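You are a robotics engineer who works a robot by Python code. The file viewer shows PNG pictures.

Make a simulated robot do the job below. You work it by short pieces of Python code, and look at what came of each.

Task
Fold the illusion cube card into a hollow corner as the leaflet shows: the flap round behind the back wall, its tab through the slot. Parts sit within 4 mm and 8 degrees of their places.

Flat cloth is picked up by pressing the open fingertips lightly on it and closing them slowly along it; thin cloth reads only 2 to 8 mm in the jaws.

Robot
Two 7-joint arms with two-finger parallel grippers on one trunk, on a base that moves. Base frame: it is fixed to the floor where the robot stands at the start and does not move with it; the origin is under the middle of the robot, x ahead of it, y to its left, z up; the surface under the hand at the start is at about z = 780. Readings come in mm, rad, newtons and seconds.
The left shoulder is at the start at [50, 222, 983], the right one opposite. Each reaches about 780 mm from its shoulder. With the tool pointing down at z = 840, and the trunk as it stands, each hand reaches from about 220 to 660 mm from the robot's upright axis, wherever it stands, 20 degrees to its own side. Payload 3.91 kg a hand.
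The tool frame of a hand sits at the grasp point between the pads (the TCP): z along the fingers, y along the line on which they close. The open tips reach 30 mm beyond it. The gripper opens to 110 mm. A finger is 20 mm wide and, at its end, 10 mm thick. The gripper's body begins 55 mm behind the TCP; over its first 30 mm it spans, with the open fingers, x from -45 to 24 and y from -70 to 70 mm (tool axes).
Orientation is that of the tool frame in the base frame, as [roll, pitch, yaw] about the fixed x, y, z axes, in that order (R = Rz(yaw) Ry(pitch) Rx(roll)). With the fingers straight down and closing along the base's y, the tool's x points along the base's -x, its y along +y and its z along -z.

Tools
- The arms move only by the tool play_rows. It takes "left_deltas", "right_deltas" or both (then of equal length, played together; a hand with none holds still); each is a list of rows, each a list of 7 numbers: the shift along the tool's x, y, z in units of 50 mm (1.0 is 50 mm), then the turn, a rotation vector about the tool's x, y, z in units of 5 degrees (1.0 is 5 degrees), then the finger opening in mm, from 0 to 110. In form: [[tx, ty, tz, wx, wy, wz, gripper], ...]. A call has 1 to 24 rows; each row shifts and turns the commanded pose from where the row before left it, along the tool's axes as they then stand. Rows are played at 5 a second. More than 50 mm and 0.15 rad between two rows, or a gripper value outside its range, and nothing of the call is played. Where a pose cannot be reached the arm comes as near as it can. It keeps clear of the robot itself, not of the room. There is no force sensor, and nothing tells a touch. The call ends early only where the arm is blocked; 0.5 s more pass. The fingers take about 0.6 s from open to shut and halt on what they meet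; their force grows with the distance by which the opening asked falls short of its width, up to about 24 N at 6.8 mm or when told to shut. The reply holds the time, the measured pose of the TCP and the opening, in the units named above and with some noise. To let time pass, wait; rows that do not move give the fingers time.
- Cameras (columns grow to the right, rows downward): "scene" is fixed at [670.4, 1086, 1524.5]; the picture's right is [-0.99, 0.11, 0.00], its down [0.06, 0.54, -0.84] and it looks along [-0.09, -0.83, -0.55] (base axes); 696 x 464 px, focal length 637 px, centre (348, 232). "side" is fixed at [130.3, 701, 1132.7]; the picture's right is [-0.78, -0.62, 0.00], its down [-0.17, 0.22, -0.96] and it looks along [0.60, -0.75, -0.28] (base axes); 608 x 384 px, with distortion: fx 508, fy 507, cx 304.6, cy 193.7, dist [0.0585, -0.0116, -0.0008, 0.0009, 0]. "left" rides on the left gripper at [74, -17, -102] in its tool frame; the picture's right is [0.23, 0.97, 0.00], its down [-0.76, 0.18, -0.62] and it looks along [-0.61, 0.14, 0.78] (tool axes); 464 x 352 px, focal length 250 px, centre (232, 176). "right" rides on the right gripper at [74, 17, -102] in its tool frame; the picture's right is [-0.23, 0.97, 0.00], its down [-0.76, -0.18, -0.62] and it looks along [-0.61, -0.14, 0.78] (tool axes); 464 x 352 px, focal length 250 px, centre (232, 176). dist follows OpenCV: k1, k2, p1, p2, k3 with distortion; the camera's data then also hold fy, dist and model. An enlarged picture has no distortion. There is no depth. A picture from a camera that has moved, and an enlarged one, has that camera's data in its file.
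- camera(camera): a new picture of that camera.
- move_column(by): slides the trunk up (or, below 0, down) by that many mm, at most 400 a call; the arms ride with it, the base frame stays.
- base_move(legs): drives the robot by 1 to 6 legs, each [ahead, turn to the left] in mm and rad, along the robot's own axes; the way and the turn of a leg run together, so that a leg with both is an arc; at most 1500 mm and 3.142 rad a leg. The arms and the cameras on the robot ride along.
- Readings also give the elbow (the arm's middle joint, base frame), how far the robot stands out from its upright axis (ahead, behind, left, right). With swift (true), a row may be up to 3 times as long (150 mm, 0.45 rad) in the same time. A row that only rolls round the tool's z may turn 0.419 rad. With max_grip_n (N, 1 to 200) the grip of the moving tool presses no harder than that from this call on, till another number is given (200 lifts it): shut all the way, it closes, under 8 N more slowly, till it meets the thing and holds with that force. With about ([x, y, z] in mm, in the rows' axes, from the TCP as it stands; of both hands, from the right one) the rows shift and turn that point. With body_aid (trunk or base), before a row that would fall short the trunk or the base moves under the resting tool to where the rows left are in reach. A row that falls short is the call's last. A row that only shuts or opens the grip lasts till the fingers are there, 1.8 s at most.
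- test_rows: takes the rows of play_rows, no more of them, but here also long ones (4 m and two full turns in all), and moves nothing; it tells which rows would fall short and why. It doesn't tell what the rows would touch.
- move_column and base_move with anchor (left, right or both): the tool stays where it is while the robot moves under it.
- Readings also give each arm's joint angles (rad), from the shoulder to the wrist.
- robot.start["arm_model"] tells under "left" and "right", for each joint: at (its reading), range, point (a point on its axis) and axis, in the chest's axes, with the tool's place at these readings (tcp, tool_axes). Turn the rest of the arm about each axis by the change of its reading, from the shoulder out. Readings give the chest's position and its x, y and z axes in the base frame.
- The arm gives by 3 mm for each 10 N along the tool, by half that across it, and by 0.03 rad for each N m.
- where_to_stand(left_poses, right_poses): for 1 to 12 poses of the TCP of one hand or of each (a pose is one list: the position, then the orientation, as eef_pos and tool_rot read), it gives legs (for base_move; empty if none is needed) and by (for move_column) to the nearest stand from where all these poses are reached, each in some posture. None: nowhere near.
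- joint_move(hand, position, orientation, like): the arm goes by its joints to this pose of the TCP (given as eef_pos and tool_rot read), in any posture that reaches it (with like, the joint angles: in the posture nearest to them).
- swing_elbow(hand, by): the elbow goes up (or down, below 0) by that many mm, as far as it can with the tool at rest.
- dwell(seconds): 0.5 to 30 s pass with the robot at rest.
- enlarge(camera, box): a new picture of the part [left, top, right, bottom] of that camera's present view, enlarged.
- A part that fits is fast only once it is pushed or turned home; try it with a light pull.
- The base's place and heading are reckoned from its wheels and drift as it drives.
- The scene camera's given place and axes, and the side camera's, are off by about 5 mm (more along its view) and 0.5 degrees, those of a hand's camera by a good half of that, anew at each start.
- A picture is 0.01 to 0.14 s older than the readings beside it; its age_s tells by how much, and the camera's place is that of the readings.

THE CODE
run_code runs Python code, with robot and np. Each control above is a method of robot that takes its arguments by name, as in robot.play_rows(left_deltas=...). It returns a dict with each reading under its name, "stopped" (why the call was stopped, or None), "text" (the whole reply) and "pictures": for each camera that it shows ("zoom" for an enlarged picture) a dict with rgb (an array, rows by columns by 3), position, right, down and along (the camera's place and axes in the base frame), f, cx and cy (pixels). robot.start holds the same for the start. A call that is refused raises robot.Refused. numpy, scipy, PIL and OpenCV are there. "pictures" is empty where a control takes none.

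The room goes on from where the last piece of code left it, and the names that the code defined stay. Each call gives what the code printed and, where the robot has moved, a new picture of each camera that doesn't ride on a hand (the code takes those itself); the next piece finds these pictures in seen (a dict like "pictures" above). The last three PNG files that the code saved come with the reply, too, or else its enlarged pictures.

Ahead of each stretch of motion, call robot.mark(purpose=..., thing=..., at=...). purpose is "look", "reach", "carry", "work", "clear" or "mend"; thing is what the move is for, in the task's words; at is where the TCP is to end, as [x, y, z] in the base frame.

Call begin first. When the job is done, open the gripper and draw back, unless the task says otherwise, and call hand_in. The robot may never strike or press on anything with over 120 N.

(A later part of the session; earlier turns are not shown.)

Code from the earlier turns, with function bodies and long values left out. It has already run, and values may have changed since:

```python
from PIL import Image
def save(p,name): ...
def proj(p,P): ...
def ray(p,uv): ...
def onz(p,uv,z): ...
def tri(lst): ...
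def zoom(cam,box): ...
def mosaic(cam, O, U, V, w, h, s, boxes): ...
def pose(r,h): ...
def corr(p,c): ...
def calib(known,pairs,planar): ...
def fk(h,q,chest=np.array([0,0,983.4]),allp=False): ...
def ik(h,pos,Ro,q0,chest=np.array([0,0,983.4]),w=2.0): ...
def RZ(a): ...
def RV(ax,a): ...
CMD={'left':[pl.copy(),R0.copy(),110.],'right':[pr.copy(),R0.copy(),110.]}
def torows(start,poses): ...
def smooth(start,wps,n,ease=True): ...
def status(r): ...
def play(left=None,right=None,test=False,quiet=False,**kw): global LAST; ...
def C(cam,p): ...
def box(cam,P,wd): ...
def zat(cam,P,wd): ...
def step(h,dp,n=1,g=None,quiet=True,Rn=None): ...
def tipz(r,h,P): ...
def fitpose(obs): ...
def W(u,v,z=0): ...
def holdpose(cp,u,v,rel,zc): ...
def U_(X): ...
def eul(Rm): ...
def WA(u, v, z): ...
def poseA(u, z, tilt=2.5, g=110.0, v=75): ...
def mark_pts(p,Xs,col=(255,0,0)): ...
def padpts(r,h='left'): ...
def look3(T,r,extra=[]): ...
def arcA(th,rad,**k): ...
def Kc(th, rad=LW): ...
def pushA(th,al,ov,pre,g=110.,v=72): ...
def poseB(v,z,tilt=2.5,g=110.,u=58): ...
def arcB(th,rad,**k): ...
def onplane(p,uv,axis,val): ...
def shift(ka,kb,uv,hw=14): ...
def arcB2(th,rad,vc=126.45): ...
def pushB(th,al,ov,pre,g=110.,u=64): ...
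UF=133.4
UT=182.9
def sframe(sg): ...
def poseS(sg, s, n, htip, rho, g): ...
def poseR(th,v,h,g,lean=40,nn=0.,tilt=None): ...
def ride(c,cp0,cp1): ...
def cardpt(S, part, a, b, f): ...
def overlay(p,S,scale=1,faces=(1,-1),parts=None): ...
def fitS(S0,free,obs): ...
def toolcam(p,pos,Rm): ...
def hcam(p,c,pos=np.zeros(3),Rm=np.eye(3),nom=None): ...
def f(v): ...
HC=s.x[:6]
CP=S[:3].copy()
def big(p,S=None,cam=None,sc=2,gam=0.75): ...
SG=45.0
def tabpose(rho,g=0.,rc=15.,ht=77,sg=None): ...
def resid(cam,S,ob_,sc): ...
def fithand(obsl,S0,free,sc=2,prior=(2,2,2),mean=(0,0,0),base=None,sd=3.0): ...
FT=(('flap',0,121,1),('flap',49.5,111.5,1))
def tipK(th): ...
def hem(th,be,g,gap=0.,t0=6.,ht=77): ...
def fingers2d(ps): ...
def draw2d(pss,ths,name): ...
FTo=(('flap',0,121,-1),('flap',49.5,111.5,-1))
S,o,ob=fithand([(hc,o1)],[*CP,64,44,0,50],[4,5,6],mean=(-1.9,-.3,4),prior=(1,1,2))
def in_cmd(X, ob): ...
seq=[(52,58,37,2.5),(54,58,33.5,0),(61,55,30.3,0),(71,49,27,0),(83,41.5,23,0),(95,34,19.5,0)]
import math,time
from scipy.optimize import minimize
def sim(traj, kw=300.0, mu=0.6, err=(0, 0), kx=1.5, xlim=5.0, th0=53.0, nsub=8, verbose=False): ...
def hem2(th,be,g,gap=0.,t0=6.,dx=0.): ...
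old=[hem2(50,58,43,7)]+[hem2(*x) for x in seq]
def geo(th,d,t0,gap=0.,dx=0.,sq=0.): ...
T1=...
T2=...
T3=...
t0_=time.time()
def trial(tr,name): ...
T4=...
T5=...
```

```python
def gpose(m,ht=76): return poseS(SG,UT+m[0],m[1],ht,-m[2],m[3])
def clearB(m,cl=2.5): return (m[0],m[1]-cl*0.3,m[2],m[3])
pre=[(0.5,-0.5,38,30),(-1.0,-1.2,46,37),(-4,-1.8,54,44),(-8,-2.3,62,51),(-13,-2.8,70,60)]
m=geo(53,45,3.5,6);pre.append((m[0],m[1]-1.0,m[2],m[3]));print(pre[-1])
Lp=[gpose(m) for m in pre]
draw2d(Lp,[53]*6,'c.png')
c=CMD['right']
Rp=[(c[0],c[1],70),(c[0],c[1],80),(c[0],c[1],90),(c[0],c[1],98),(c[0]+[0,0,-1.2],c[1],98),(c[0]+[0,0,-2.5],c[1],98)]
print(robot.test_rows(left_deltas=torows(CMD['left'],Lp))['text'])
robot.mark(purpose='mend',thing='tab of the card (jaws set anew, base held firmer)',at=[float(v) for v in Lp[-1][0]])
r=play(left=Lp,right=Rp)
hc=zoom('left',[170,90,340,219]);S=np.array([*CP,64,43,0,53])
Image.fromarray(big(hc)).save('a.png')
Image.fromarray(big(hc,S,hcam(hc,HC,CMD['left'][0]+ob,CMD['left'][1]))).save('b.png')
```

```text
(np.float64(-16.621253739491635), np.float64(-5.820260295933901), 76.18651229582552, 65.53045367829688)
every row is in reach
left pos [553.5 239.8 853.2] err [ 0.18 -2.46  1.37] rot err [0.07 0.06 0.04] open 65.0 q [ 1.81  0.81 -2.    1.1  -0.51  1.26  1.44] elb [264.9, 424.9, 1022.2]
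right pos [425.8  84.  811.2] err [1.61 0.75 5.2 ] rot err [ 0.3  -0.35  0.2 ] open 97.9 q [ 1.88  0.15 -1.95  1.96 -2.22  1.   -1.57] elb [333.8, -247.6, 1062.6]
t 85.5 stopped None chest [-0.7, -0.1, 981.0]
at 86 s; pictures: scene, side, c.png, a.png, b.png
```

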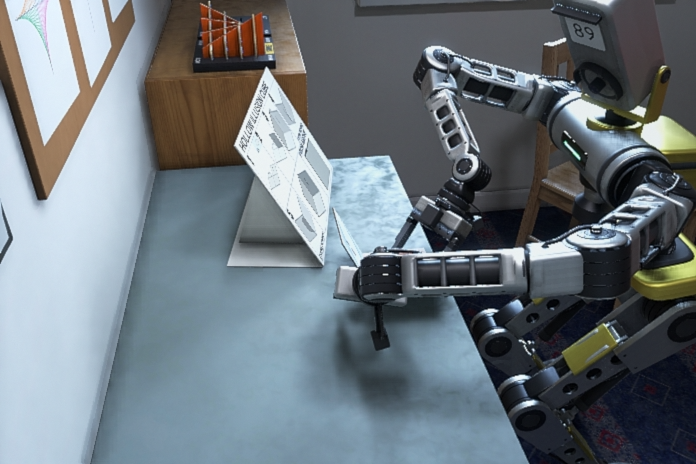

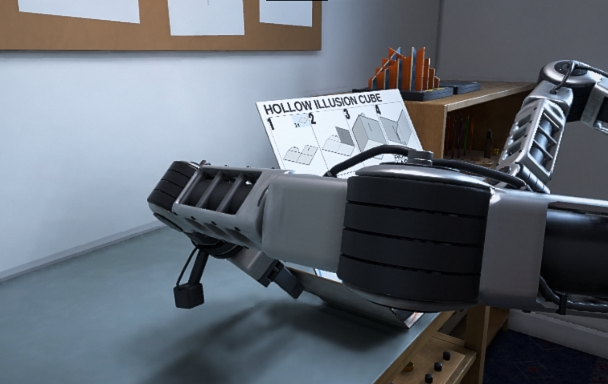

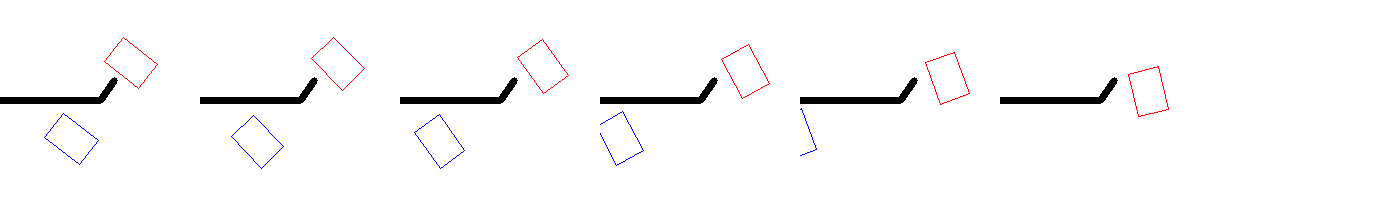

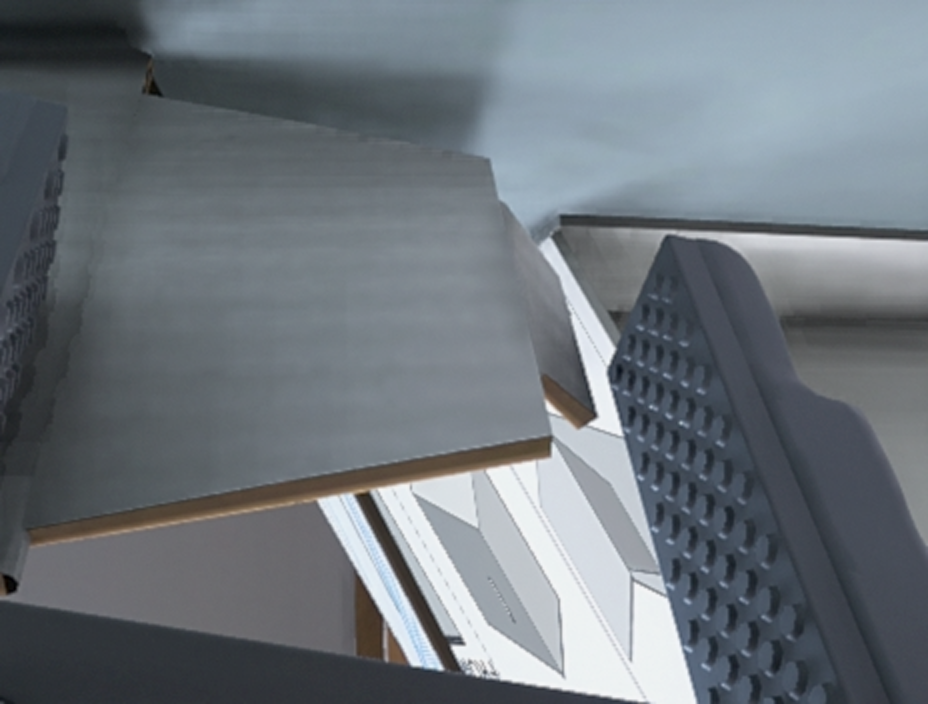

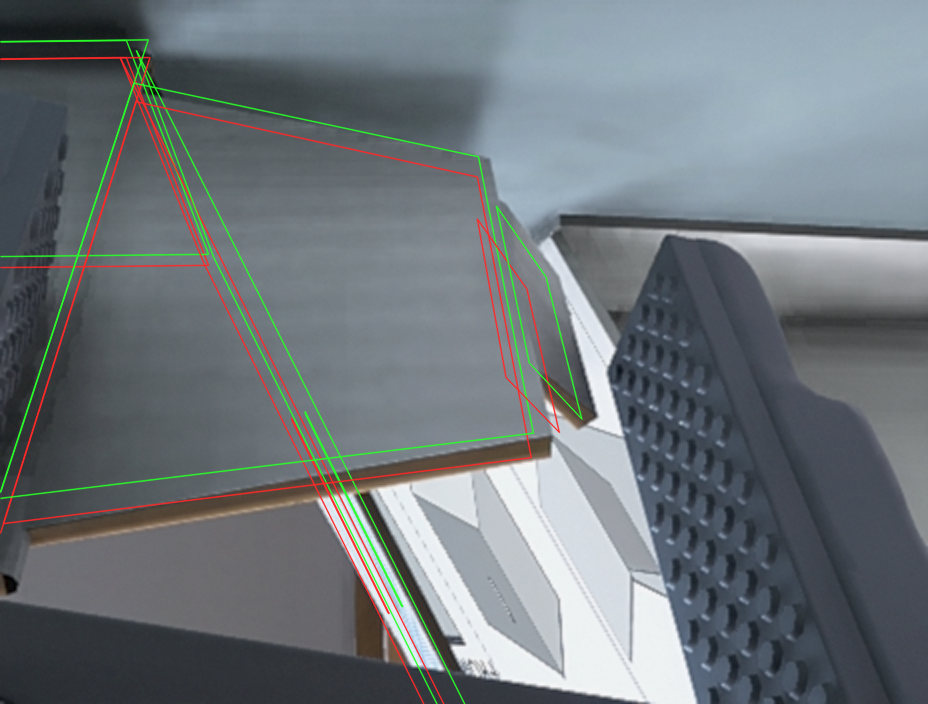

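```python
o1=[(('flap',49.5,111.5,-1),(550,435)),(('flap',49.5,111.5,1),(550,457)),(('flap',49.5,47.2,-1),(489,157)),(('tab',11,95.6,-1),(597,416)),(('tab',11,95.6,1),(578,429)),(('tab',11,63.5,-1),(558,278)),(('flap',0,121,-1),(28,528)),(('flap',0,19,-1),(144,93))]
S1,o,ob1=fithand([(hc,o1)],[*CP,64,43,0,53],[2,4,5,6],mean=(-2,-1.5,6),prior=(4,3,1))
S1,o,ob1=fithand([(hc,o1)],[*CP,64,43,0,53],[4,5,6],mean=(-2,-1.5,6),prior=(4,3,1))
Image.fromarray(big(hc,S1,hcam(hc,HC,CMD['left'][0]+ob1,CMD['left'][1]))).save('b.png')
def rep(S1,ob1):
    for pt in [('flap',49.5,88,0),('tab',11,88,-1),('flap',30,95,-1),('flap',4.5,88,-1),('flap',4.5,115,-1)]:
        print(pt,in_cmd(cardpt(S1,*pt),ob1),'tool',CMD['left'][1].T@(cardpt(S1,*pt)-ob1-CMD['left'][0]))
rep(S1,ob1)
k1=zat('scene',WA(130,70,60),140);Image.fromarray(np.hstack([k1['rgb'],overlay(C('scene',k1),S1)])).save('c.png')
```

```text
offset s,n,h [-1.56 -2.7   6.1 ] S [396.77  26.02   2.46  64.    43.78  -3.37  54.61] sd [0.92 0.66 0.66 0.27 0.27 0.39 1.6 ] res px [ 1.  1.  0.  2. -1. -2.  1.  1. -2.  2.  0. -4.  0. -2. -0.  3.]
offset s,n,h [-3.88 -3.8   7.08] S [396.77  26.02   3.15  64.    43.75  -3.32  55.64] sd [0.14 0.5  0.53 0.27 0.39 1.54] res px [ 0.  0. -1.  2.  2. -4.  1.  2. -3.  2.  2. -4. -3. -2.  4.  3.]
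('flap', 49.5, 88, 0) [ 1.9  -0.58 83.13] tool [-0.67 19.23 22.87]
('tab', 11, 88, -1) [ 9.77  7.24 83.3 ] tool [-6.38 28.74 22.7 ]
('flap', 30, 95, -1) [-17.65  -1.05  90.12] tool [-4.88  0.14 15.88]
('flap', 4.5, 88, -1) [-43.11   0.58  83.16] tool [-12.54 -24.2   22.84]
('flap', 4.5, 115, -1) [-43.11  -0.01 110.15] tool [-11.97 -24.34  -4.15]
at 86 s; pictures: b.png, c.png
```

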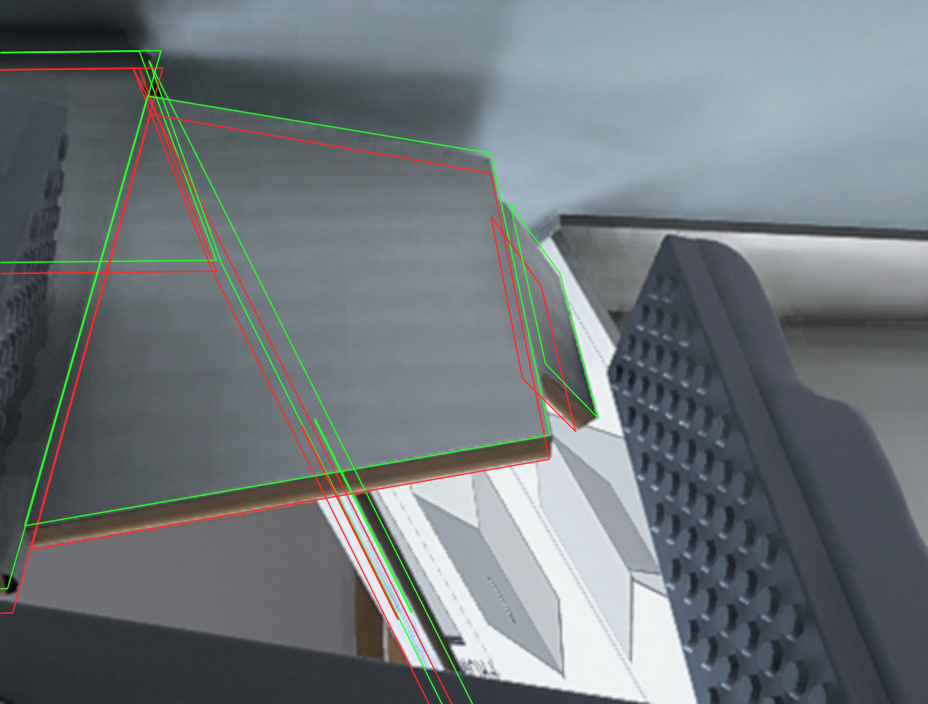

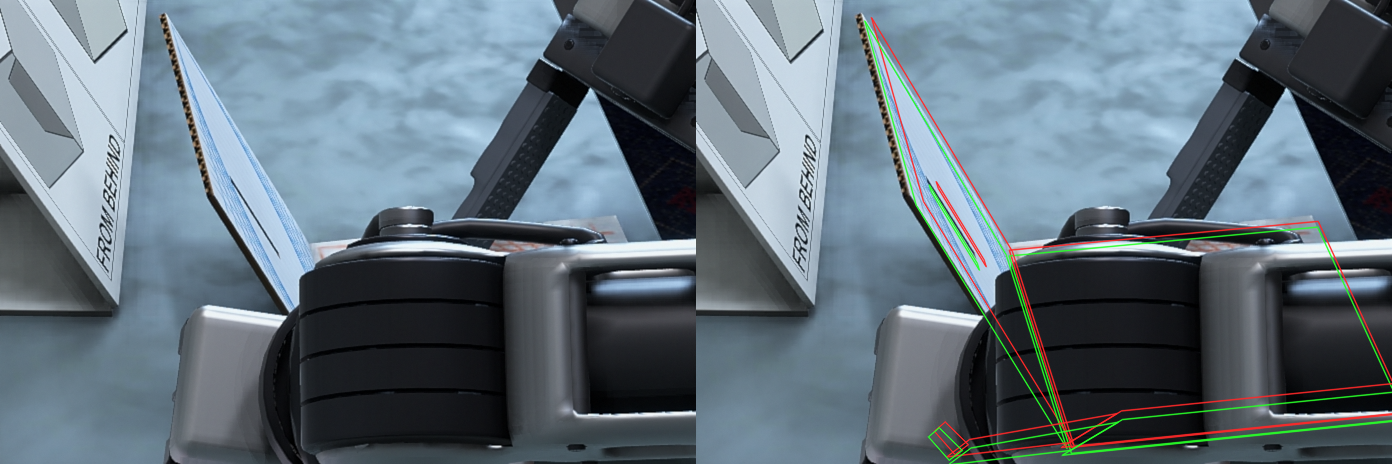

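```python
HF=np.array([1.9,-0.58,-3.3])
def gpose(m,ht=76):
    cc=HF[:2]+RZ(HF[2])[:2,:2]@np.array(m[:2]);return poseS(SG,UT+cc[0],cc[1],ht,-m[2]+HF[2],m[3])
def geog(th,g,t0,dx=0.,gap=0.,nb=-1.5):
    # jaws of opening g; tab tip t0 inside the pad's front edge; far finger's edge at level nb
    K=tipK(th)+[dx,0];ge=g-gap;L_=math.hypot(ge,t0);a_=math.acos(min(1,(K[1]-nb)/L_));be=math.degrees(a_-math.asin(t0/L_))
    m=hem2(th,be,g,gap,t0,dx);return m
st1=[geog(55,56,3.3,gap=3,nb=-3.5),geog(55,48,3.3,gap=2.2,nb=-2.2),geog(55,48,3.3,gap=1.0,nb=-1.7),geog(62,48,3.3,dx=-0.5),geog(74,48,3.3,dx=-1.5),geog(86,48,3.3,dx=-2.3),geog(97,48,3.3,dx=-2.8)]
print(np.array(st1))
robot.mark(purpose='work',thing='tab of the card (press its crease)',at=[float(v) for v in gpose(geo(150,14,5))[0]])
r=play(left=[gpose(m) for m in st1])
hc=zoom('left',[170,90,330,211]);S=np.array([*CP,64,43.7,-3,95])
Image.fromarray(big(hc)).save('a.png')
Image.fromarray(big(hc,S,hcam(hc,HC,CMD['left'][0]+ob1,CMD['left'][1]))).save('b.png')
```

```text
[[-14.59  -5.27  73.76  56.  ]
 [-11.32  -4.68  72.85  48.  ]
 [-12.71  -4.66  73.92  48.  ]
 [-15.11  -4.25  73.45  48.  ]
 [-17.79  -3.61  72.04  48.  ]
 [-20.59  -3.22  71.17  48.  ]
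 [-23.13  -3.09  70.88  48.  ]]
left pos [549.4 239.  855.5] err [ 0.69 -0.54  1.21] rot err [-0.21 -0.31  0.24] open 48.8 q [ 1.82  0.83 -1.99  1.14 -0.53  1.24  1.42] elb [261.7, 427.8, 1025.0]
right pos [423.8  83.7 811.7] err [-0.39  0.45  5.7 ] rot err [ 0.23 -0.33  0.56] open 97.9 q [ 1.88  0.15 -1.95  1.97 -2.23  1.   -1.57] elb [336.8, -249.6, 1064.5]
t 87.3 stopped None chest [-0.6, -0.1, 980.9]
at 87 s; pictures: scene, side, a.png, b.png
```

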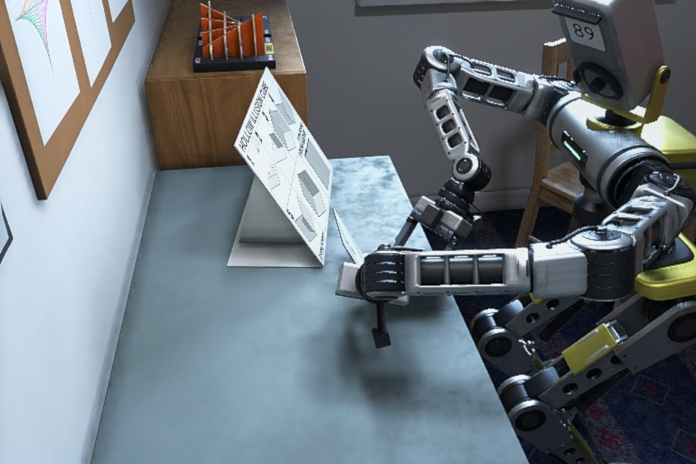

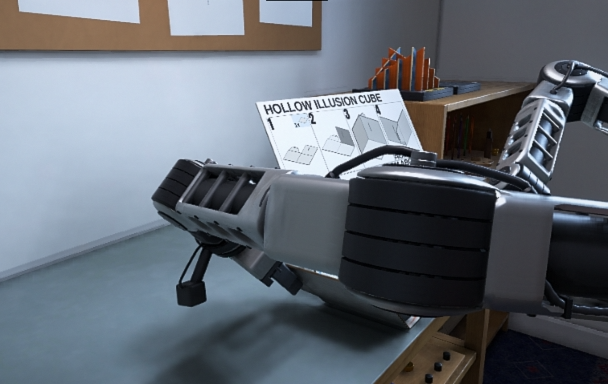

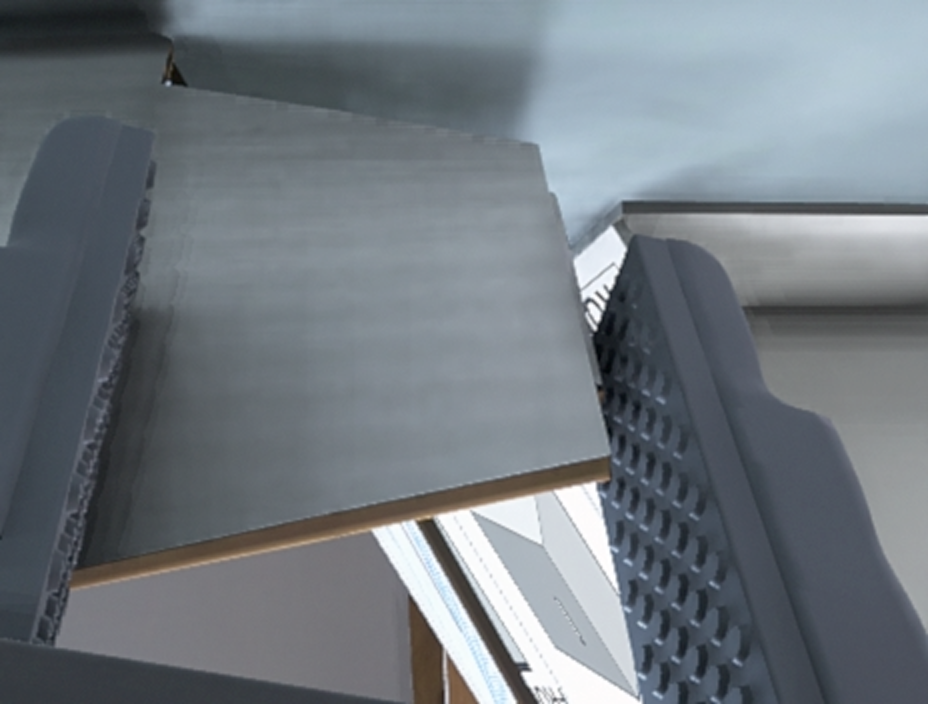

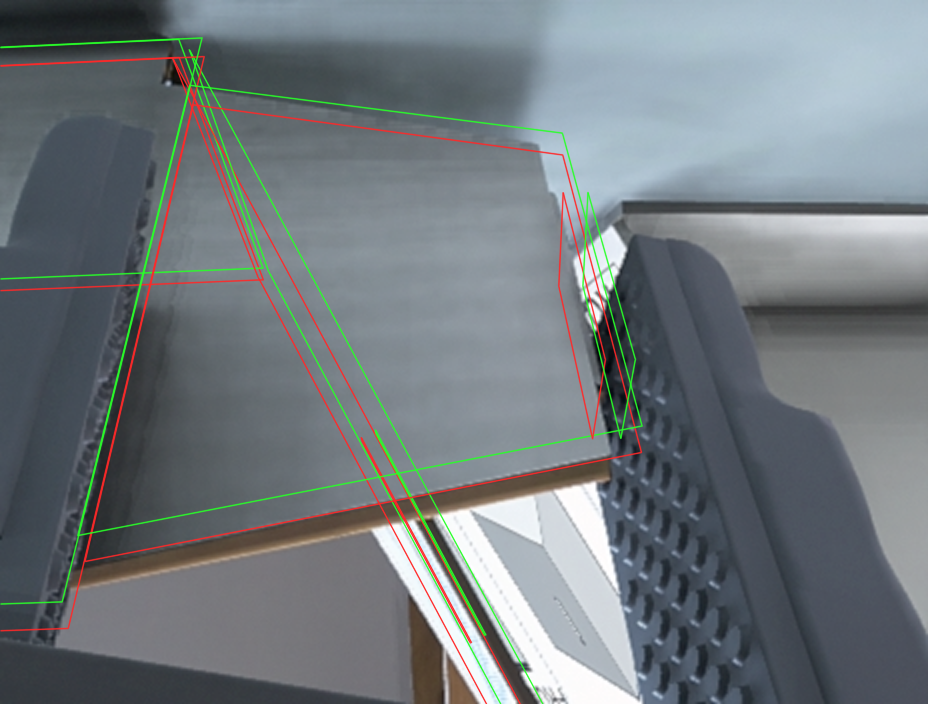

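```python
o1=[(('flap',49.5,111.5,-1),(610,456)),(('flap',49.5,111.5,1),(609,480)),(('flap',49.5,47.2,-1),(538,144)),(*FTo,(80,568)),(('flap',0,19,-1),(165,85))]
S2,o,ob2=fithand([(hc,o1)],[*CP,64,44,-3,90],[4,5],mean=(0,-3,7),prior=(5,3,0.7))
Image.fromarray(big(hc,S2,hcam(hc,HC,CMD['left'][0]+ob2,CMD['left'][1]))).save('b.png')
rep(S2,ob2)
for th in(70,80,90,100,110):
    S2[6]=th;print(th,CMD['left'][1].T@(cardpt(S2,'tab',11,88,-1)-ob2-CMD['left'][0]),proj(hcam(hc,HC,CMD['left'][0]+ob2,CMD['left'][1]),[cardpt(S2,'tab',11,63.5,-1),cardpt(S2,'tab',11,95.6,-1),cardpt(S2,'tab',0,61,-1)]).ravel()*2)
z6=zoom('left',[245,115,323,174]);Image.fromarray(big(z6,gam=0.55)).save('a.png')
```

```text
offset s,n,h [-0.98 -3.02  6.61] S [396.77  26.02   3.15  64.    45.75  -3.43  90.  ] sd [0.17 0.48 0.62 0.29 0.42] res px [-2.  1. -1.  2.  1. -4.  2.  4.  2.]
('flap', 49.5, 88, 0) [-1.01  1.6  83.72] tool [ 1.76 20.67 22.28]
('tab', 11, 88, -1) [ 1.1  12.5  83.57] tool [-8.14 25.66 22.43]
('flap', 30, 95, -1) [-20.56   1.41  90.72] tool [-3.38  1.81 15.28]
('flap', 4.5, 88, -1) [-46.01   2.85  83.7 ] tool [-11.7  -22.29  22.3 ]
('flap', 4.5, 115, -1) [-46.01   3.2  110.7 ] tool [-12.04 -22.2   -4.7 ]
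70 [-5.84 28.75 22.41] [597.73 283.21 637.47 444.84 562.41 198.9 ]
80 [-7.13 27.31 22.42] [582.84 289.89 619.96 451.99 563.01 200.72]
90 [-8.14 25.66 22.43] [567.16 294.32 601.59 456.74 563.23 202.63]
100 [-8.86 23.87 22.43] [551.12 296.4  582.87 458.96 563.08 204.58]
110 [-9.25 21.97 22.43] [535.15 296.07 564.27 458.61 562.56 206.5 ]
at 87 s; pictures: b.png, a.png
```

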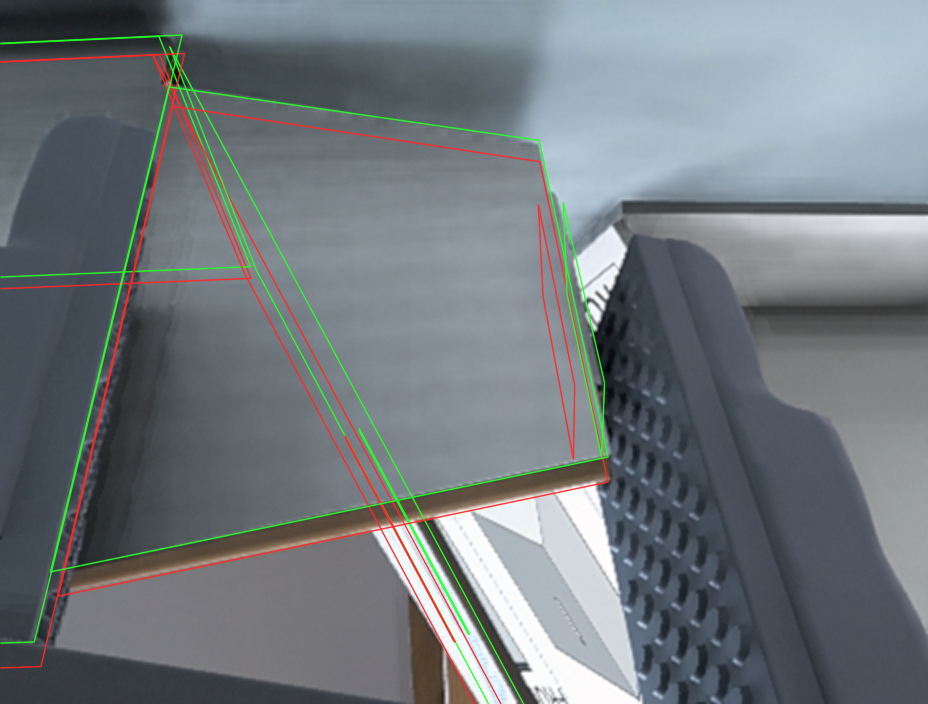

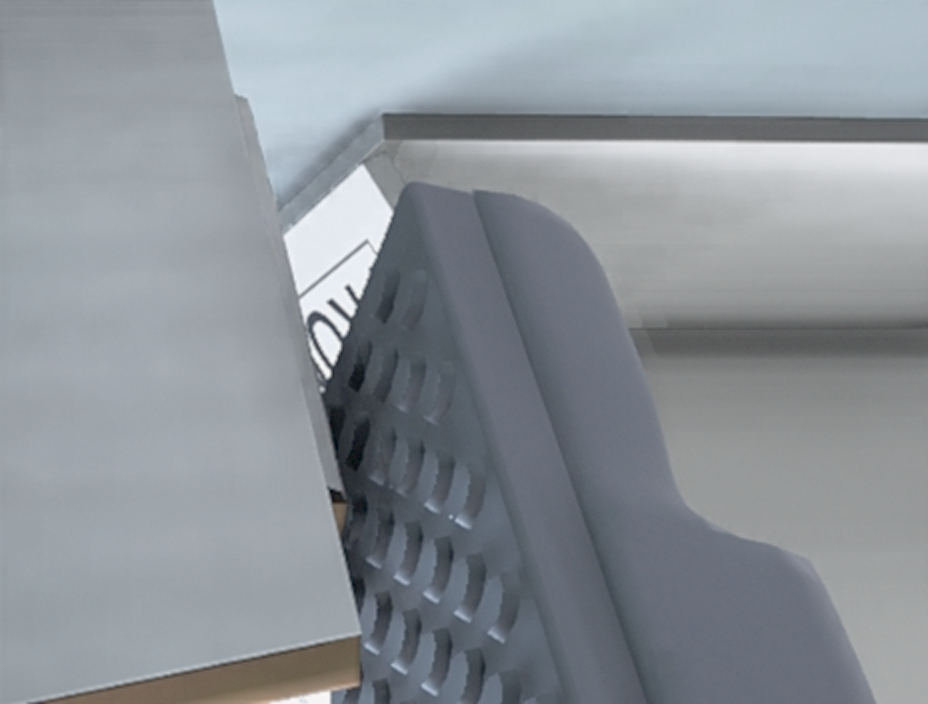

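```python
HF=np.array([1.9,0.6,-3.3])
st2=[geog(th,g,2.2,dx=dx) for th,g,dx in [(98,44,-3.1),(100,40,-3.4),(102,36,-3.6),(104,32.3,-3.7),(107,28.8,-3.8),(110,25.5,-3.9),(113,22.3,-3.9),(117,19.2,-3.8),(123,16.1,-3.6)]]
st2+=[geog(127,16.1,2.2,dx=-3.4,nb=-2.8),geog(132,13,2.2,dx=-3.2)]
print(np.array(st2))
st2=st2[:9]
mA=st2[-1];mB=geog(132,13,2.2,dx=-3.2);st2+=[(*(0.5*(np.array(mA[:3])+mB[:3])),13.0),mB]
r=play(left=[gpose(m) for m in st2])
hc=zoom('left',[190,100,300,183]);S=np.array([*CP,64,45,-3,132])
Image.fromarray(big(hc)).save('a.png')
Image.fromarray(big(hc,S,hcam(hc,HC,CMD['left'][0]+ob2,CMD['left'][1]))).save('b.png')
```

```text
[[-21.28  -3.59  70.52  44.  ]
 [-19.59  -3.49  68.53  40.  ]
 [-17.72  -3.35  66.1   36.  ]
 [-15.83  -3.18  63.32  32.3 ]
 [-14.17  -2.98  60.08  28.8 ]
 [-12.51  -2.72  56.22  25.5 ]
 [-10.65  -2.34  51.34  22.3 ]
 [ -8.76  -1.82  45.15  19.2 ]
 [ -6.94  -1.08  36.96  16.1 ]
 [ -6.47  -1.27  32.    16.1 ]
 [ -5.33  -0.11  26.31  13.  ]]
left pos [566.8 237.5 858.3] err [ 0.06 -0.81  1.79] rot err [-0.27 -0.18  0.23] open 14.4 q [ 1.72  0.77 -1.83  1.01 -0.62  1.32  0.66] elb [275.0, 415.4, 1009.7]
right pos [424.2  83.7 812.5] err [0.01 0.45 6.5 ] rot err [ 0.35 -0.45  0.26] open 97.8 q [ 1.88  0.15 -1.95  1.96 -2.23  1.   -1.57] elb [332.5, -248.3, 1063.5]
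t 90.2 stopped None chest [-0.6, -0.1, 980.9]
at 90 s; pictures: scene, side, a.png, b.png
```

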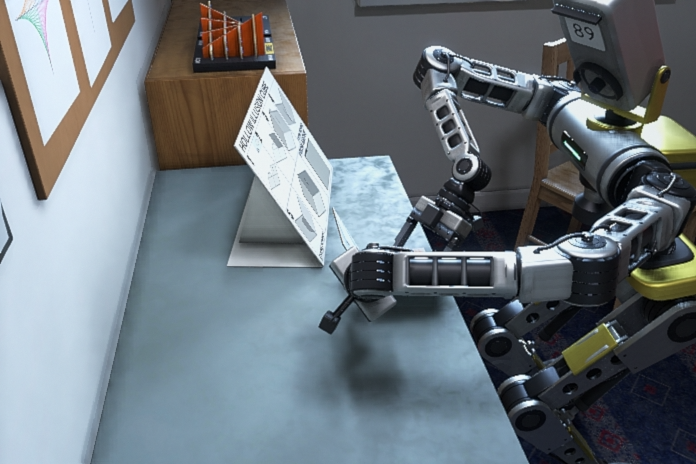

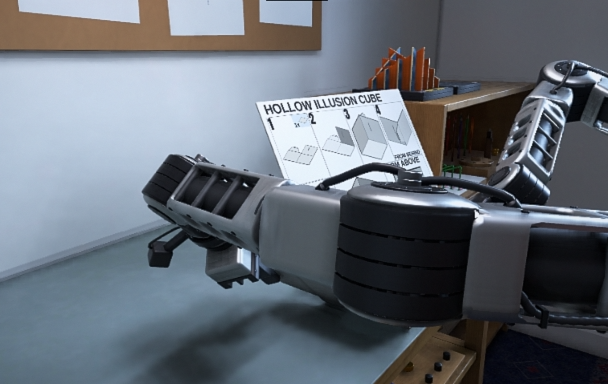

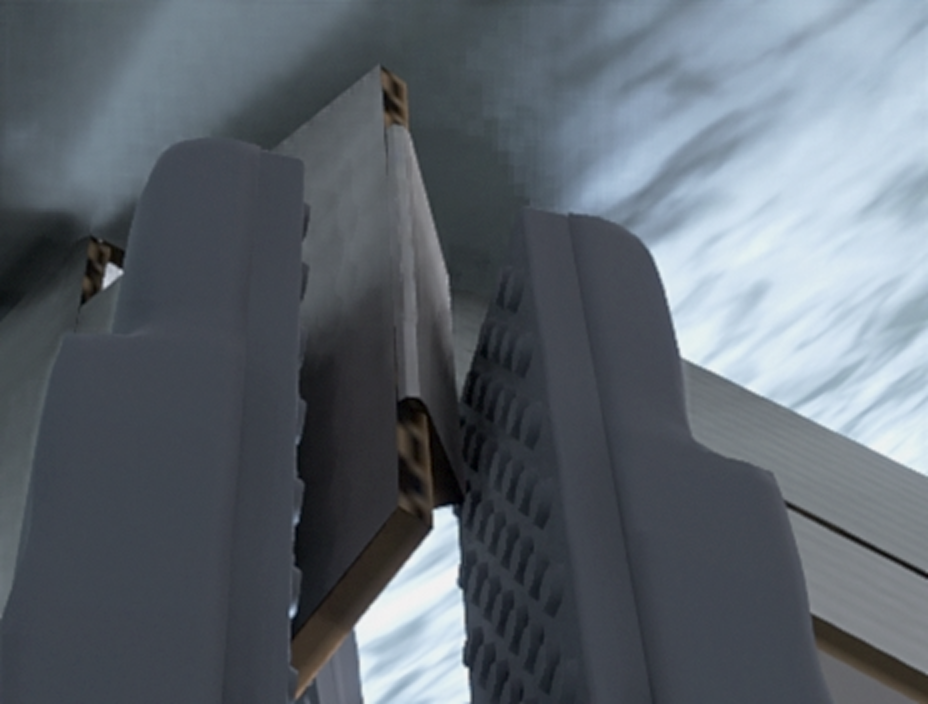

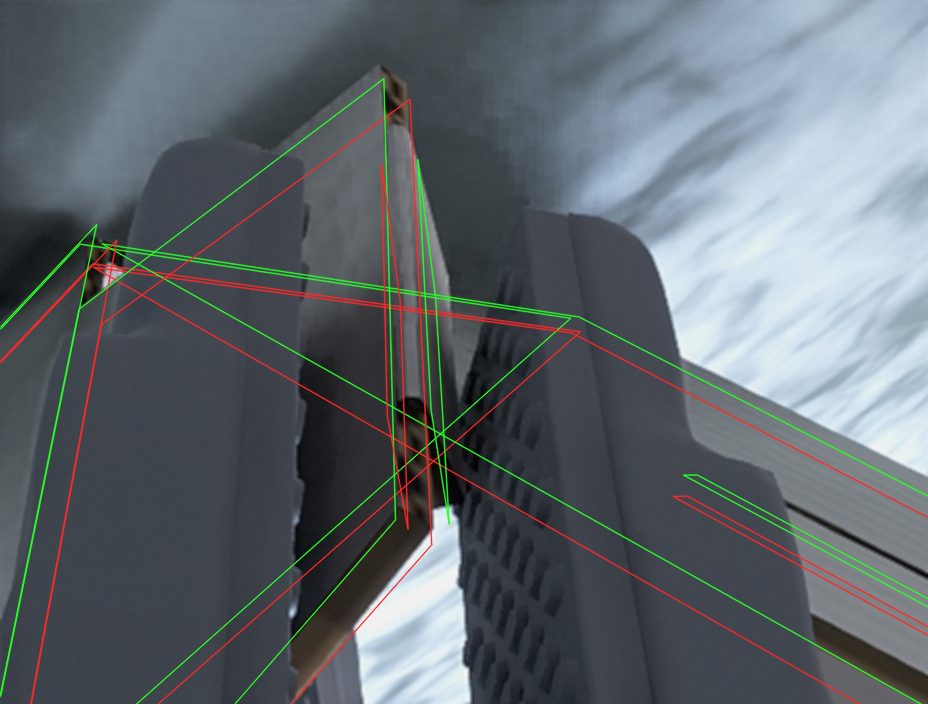

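```python
st3=[(hem2(134,18.5,11.8,0,3,-2.8),9.9),(hem2(142,11,10,0,3.5,-2.4),9.9),(hem2(148,4,8.6,0,4.3,-2.0),6.8),(hem2(151,0,8.1,0,5,-1.8),6.8),(hem2(151,0,8.1,0,5,-1.8),6.8)]
r=play(left=[gpose((*m[:3],g)) for m,g in st3])
hp=zoom('left',[195,105,285,173]);Image.fromarray(big(hp,gam=0.6)).save('a.png')
mS=st3[-1][0];print(mS)
r=play(left=[gpose((mS[0]+0.5,mS[1]+1,0,13)),gpose((mS[0]+1,mS[1]+2,0,20)),gpose((mS[0]+1,mS[1]+2.5,0,26))])
hc=zoom('left',[190,100,300,183]);S=np.array([*CP,64,44,-3,90])
Image.fromarray(big(hc)).save('b.png')
Image.fromarray(big(hc,S,hcam(hc,HC,CMD['left'][0]+ob2,CMD['left'][1]))).save('c.png')
```

```text
left pos [567.5 235.9 859.5] err [ 0.86 -0.48  1.07] rot err [-0.21 -0.23  0.03] open 7.4 q [ 1.72  0.77 -1.8   1.01 -0.64  1.33  0.22] elb [275.2, 416.7, 1007.0]
right pos [424.5  83.6 812.5] err [0.31 0.35 6.5 ] rot err [ 0.29 -0.43  0.05] open 97.9 q [ 1.88  0.15 -1.94  1.96 -2.22  1.   -1.57] elb [336.0, -252.0, 1062.5]
t 91.3 stopped None chest [0.6, -0.1, 976.7]
(np.float64(-5.693602348163847), np.float64(2.5948353834188023), 0, 8.1)
left pos [569.1 234.3 862.3] err [ 1.22 -0.42  2.14] rot err [-0.21 -0.23  0.03] open 26.2 q [ 1.72  0.76 -1.8   1.01 -0.64  1.33  0.22] elb [276.5, 412.9, 1008.4]
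right pos [424.4  83.6 812.5] err [0.21 0.35 6.5 ] rot err [ 0.29 -0.43  0.05] open 97.9 q [ 1.88  0.15 -1.94  1.96 -2.22  1.   -1.57] elb [336.0, -252.0, 1062.5]
t 92.3 stopped None chest [0.5, -0.1, 976.7]
at 92 s; pictures: scene, side, a.png, b.png, c.png
```

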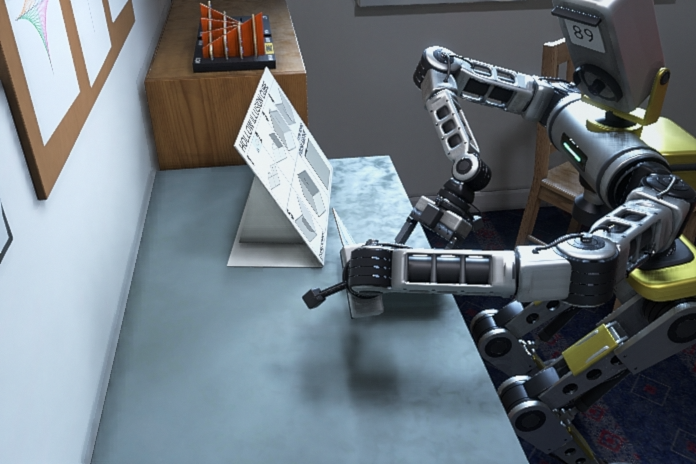

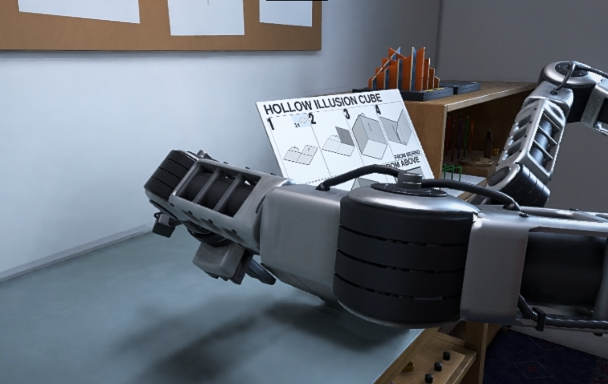

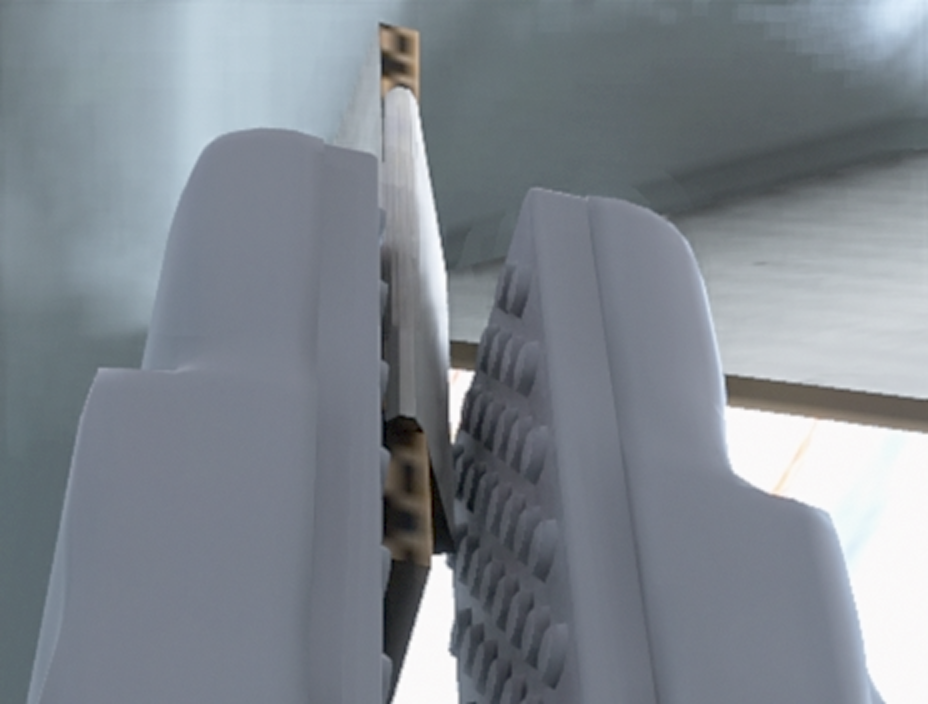

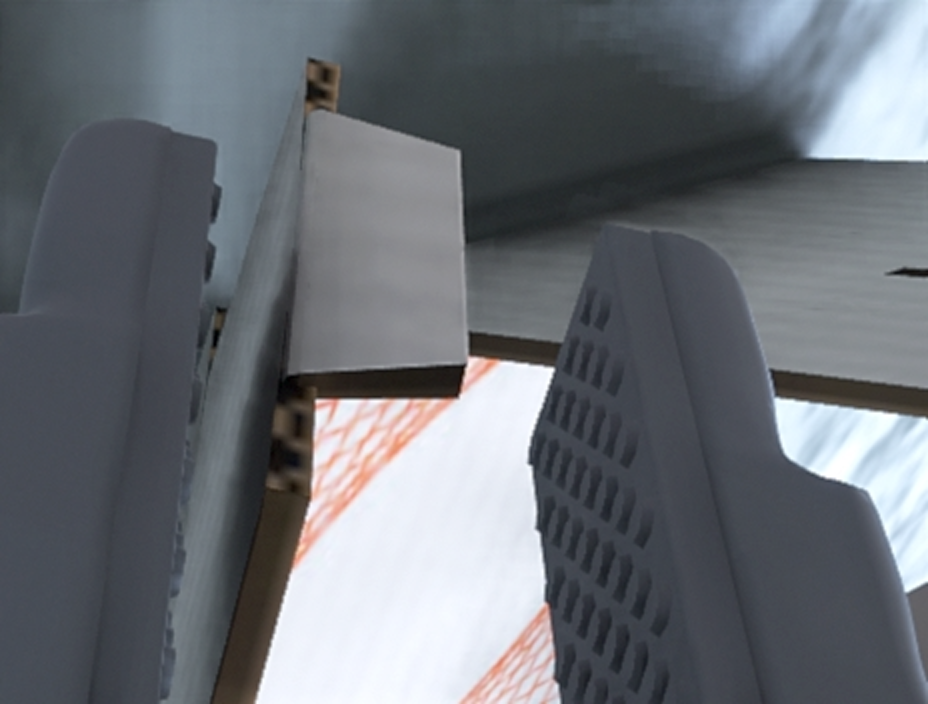

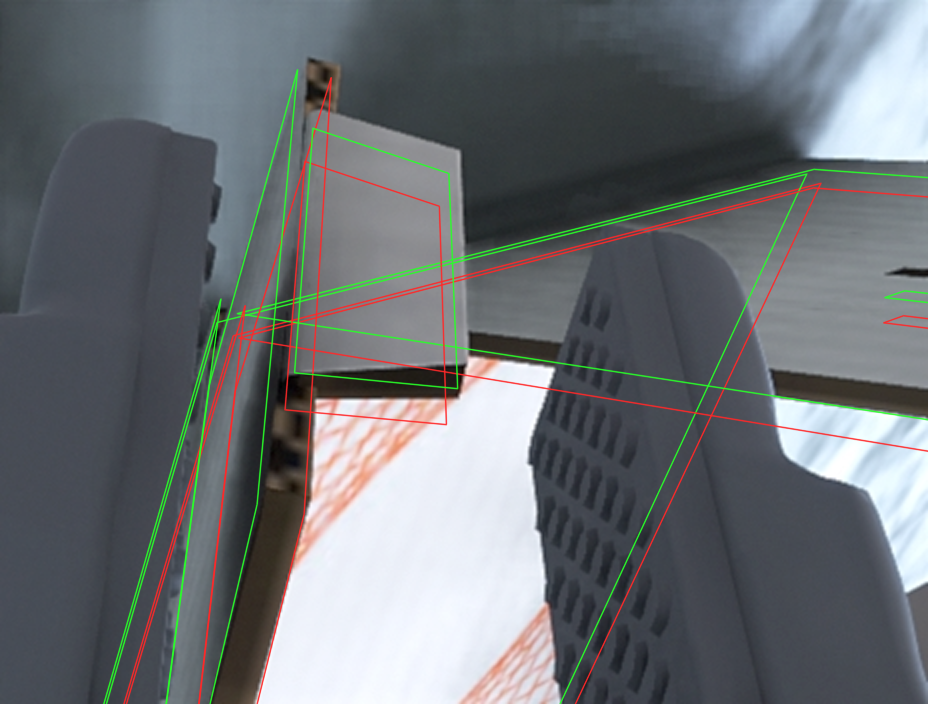

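```python
o1=[(('flap',49.5,111.5,-1),(266,489)),(('flap',49.5,111.5,1),(309,492)),(('flap',49.5,47.2,-1),(308,59)),(('flap',49.5,47.2,1),(340,65)),(*FTo,(213,700)),(*FT,(257,700)),(('side',UF,0,-1),(214,307)),
 (('tab',11,95.6,-1),(467,363)),(('tab',11,95.6,1),(459,396)),(('tab',11,63.5,-1),(461,150))]
S3,o,ob3=fithand([(hc,o1)],[*CP,64,44,-3,85],[4,5,6],mean=(-1,-3,6.5),prior=(5,3,0.7))
cam=hcam(hc,HC,CMD['left'][0]+ob3,CMD['left'][1])
Image.fromarray(big(hc,S3,cam)).save('b.png');rep(S3,ob3)
# angle from the slope of the tab's two end edges alone
for th in(78,82,86,90):
    S_=S3.copy();S_[6]=th;P=proj(cam,[cardpt(S_,'tab',*x) for x in((0,98,-1),(11,95.6,-1),(0,61,-1),(11,63.5,-1))])*2
    print(th,P[1]-P[0],P[3]-P[2])
print('seen',np.array([467,363])-[301,373],np.array([461,150])-[325,110])
```

```text
offset s,n,h [-1.87 -2.69  7.01] S [396.77  26.02   3.15  64.    43.75  -1.81  83.2 ] sd [0.31 0.31 0.52 0.13 0.37 1.02] res px [ -1.  -0.   3.   8.  -2.   0.  -0.   3.   3.  -0.   6. -17.   0.  -2.   1.   3.  -2.  -0.]
('flap', 49.5, 88, 0) [-0.06 -0.4  83.23] tool [ 2.8  -6.2  22.77]
('tab', 11, 88, -1) [ 3.02 10.26 83.47] tool [ 5.26  4.61 22.53]
('flap', 30, 95, -1) [-19.6   -1.38  90.21] tool [-16.65  -8.31  15.79]
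('flap', 4.5, 88, -1) [-45.08  -0.42  83.23] tool [-42.15  -8.82  22.77]
('flap', 4.5, 115, -1) [-45.08  -1.01 110.23] tool [-42.12  -9.41  -4.23]
78 [168.87 -10.28] [140.47  20.96]
82 [167.51  -0.17] [139.39  30.14]
86 [165.35   9.79] [137.61  39.18]
90 [162.4   19.53] [135.17  48.04]
seen [166 -10] [136  40]
at 92 s; pictures: b.png
```

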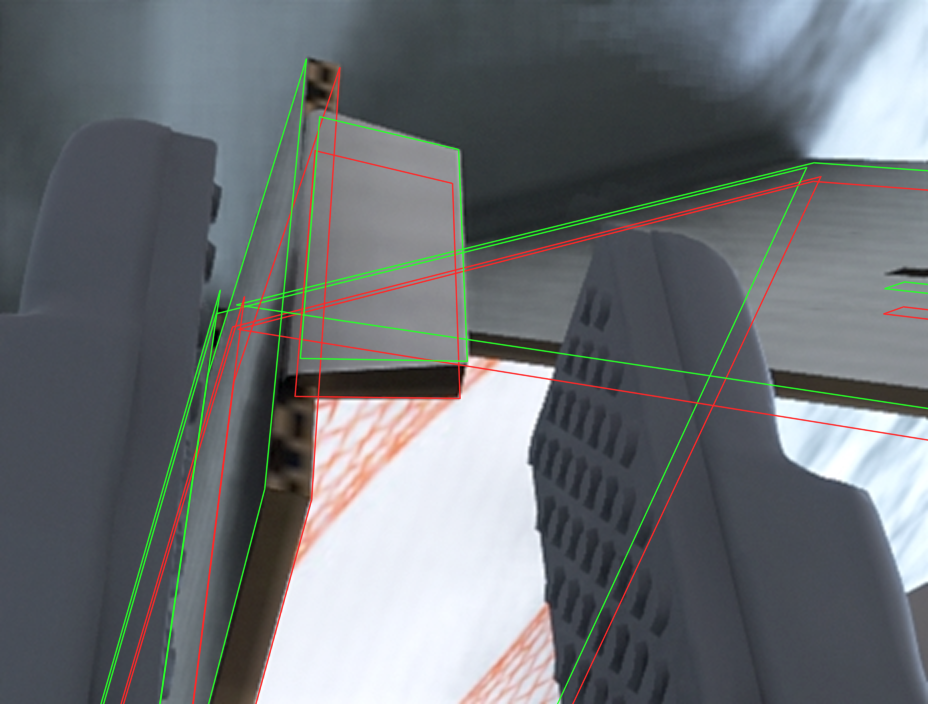

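```python
HF=np.array([-0.06,-0.4,-1.8])
T6=[geog(83,25,2.5,gap=3,nb=-3.5),geog(83,21.8,2.5,gap=0.8,nb=-2),geog(95,18.6,2.5,dx=-0.8),geog(110,15.4,2.5,dx=-1.3),geog(118,15.4,2.5,dx=-1.4,nb=-2.8),geog(128,12.3,2.5,dx=-1.3),hem2(143,12,9.2,0,3.5,-1),hem2(158,4,6.6,0,4.5,-0.5),hem2(168,0,5.3,0,5,0)]
print(np.array(T6))
out=[]
for kw in(100,200,400):
    for mu in(0.35,0.5,0.8):
        for e in((0,0),(.8,.8),(-.8,-.8),(.8,-.8),(-.8,.8)):
            out.append(sim(T6,kw,mu,e,kx=1.5,xlim=8,nsub=5,th0=83)[-1,3])
print(np.round(out).reshape(3,-1))
es,eh,en=sframe(SG);cur=fingers2d(CMD['left'])[:,:2].mean((0,1));print(cur)
appr=[(-2.6,3.5,6,26),(-2.3,2.6,14,26),(-2.2,1.4,22,26),(-2.4,0.2,30,26),(-2.8,-0.9,38,26)]
draw2d([gpose(m) for m in appr+T6],[83]*7+[95,110,118,128,143,158,168],'a.png')
```

```text
[[ 1.73 -1.32 43.51 25.  ]
 [ 0.73 -1.67 46.18 21.8 ]
 [-0.54 -0.86 40.22 18.6 ]
 [-0.73  0.51 28.45 15.4 ]
 [-1.32  0.41 22.88 15.4 ]
 [-1.43  1.57 16.42 12.3 ]
 [-3.48  1.97 12.    9.2 ]
 [-4.88  1.84  4.    6.6 ]
 [-5.45  1.1   0.    5.3 ]]
[[166. 166. 166. 166. 166. 166. 166. 166. 166. 166. 166. 166. 166. 166. 166.]
 [165. 165. 165. 165. 165. 165. 165. 165. 165. 165. 164. 164. 165. 164. 164.]
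 [162. 161. 162. 161. 162. 161. 161. 161. 161. 161. 160. 159. 160. 159. 160.]]
[-2.49  5.96]
at 92 s; pictures: a.png
```

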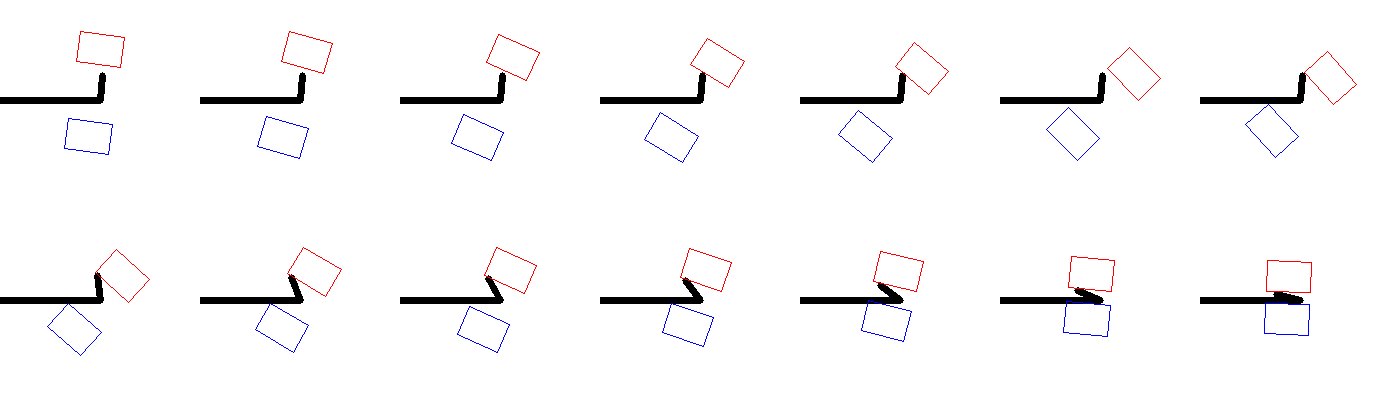

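```python
appr=[(-2.0,4.4,5,26),(-1.2,3.4,13,26),(-0.3,2.2,21,26),(0.6,1.0,29,26),(1.3,-0.2,37,26),(1.8,-1.3,43.5,26)]
mid=tuple(0.5*(np.array(T6[2])+T6[3]))
seq2=appr+[T6[1],T6[2],(*mid[:3],15.5),(*T6[3][:3],15.5),(*T6[4][:3],12.3),(*T6[5][:3],12.3),T6[6],(*T6[7][:3],4.6),(*T6[8][:3],4.6)]
robot.mark(purpose='work',thing='tab of the card (press its crease again)',at=[float(v) for v in gpose(T6[-1])[0]])
r=play(left=[gpose(m) for m in seq2])
hp=zoom('left',[195,105,285,173]);Image.fromarray(big(hp,gam=0.6)).save('a.png')
```

```text
left pos [564.  238.3 856.5] err [-0.71  0.16 -0.06] rot err [-0.26  0.08  0.06] open 5.3 q [ 1.71  0.78 -1.79  1.02 -0.64  1.33  0.19] elb [273.7, 417.5, 1004.4]
right pos [425.2  84.3 811.7] err [1.01 1.05 5.7 ] rot err [ 0.33 -0.4   0.83] open 97.9 q [ 1.88  0.16 -1.94  1.97 -2.22  0.99 -1.58] elb [336.0, -252.0, 1062.5]
t 96.2 stopped None chest [0.5, -0.1, 977.0]
at 96 s; pictures: scene, side, a.png
```

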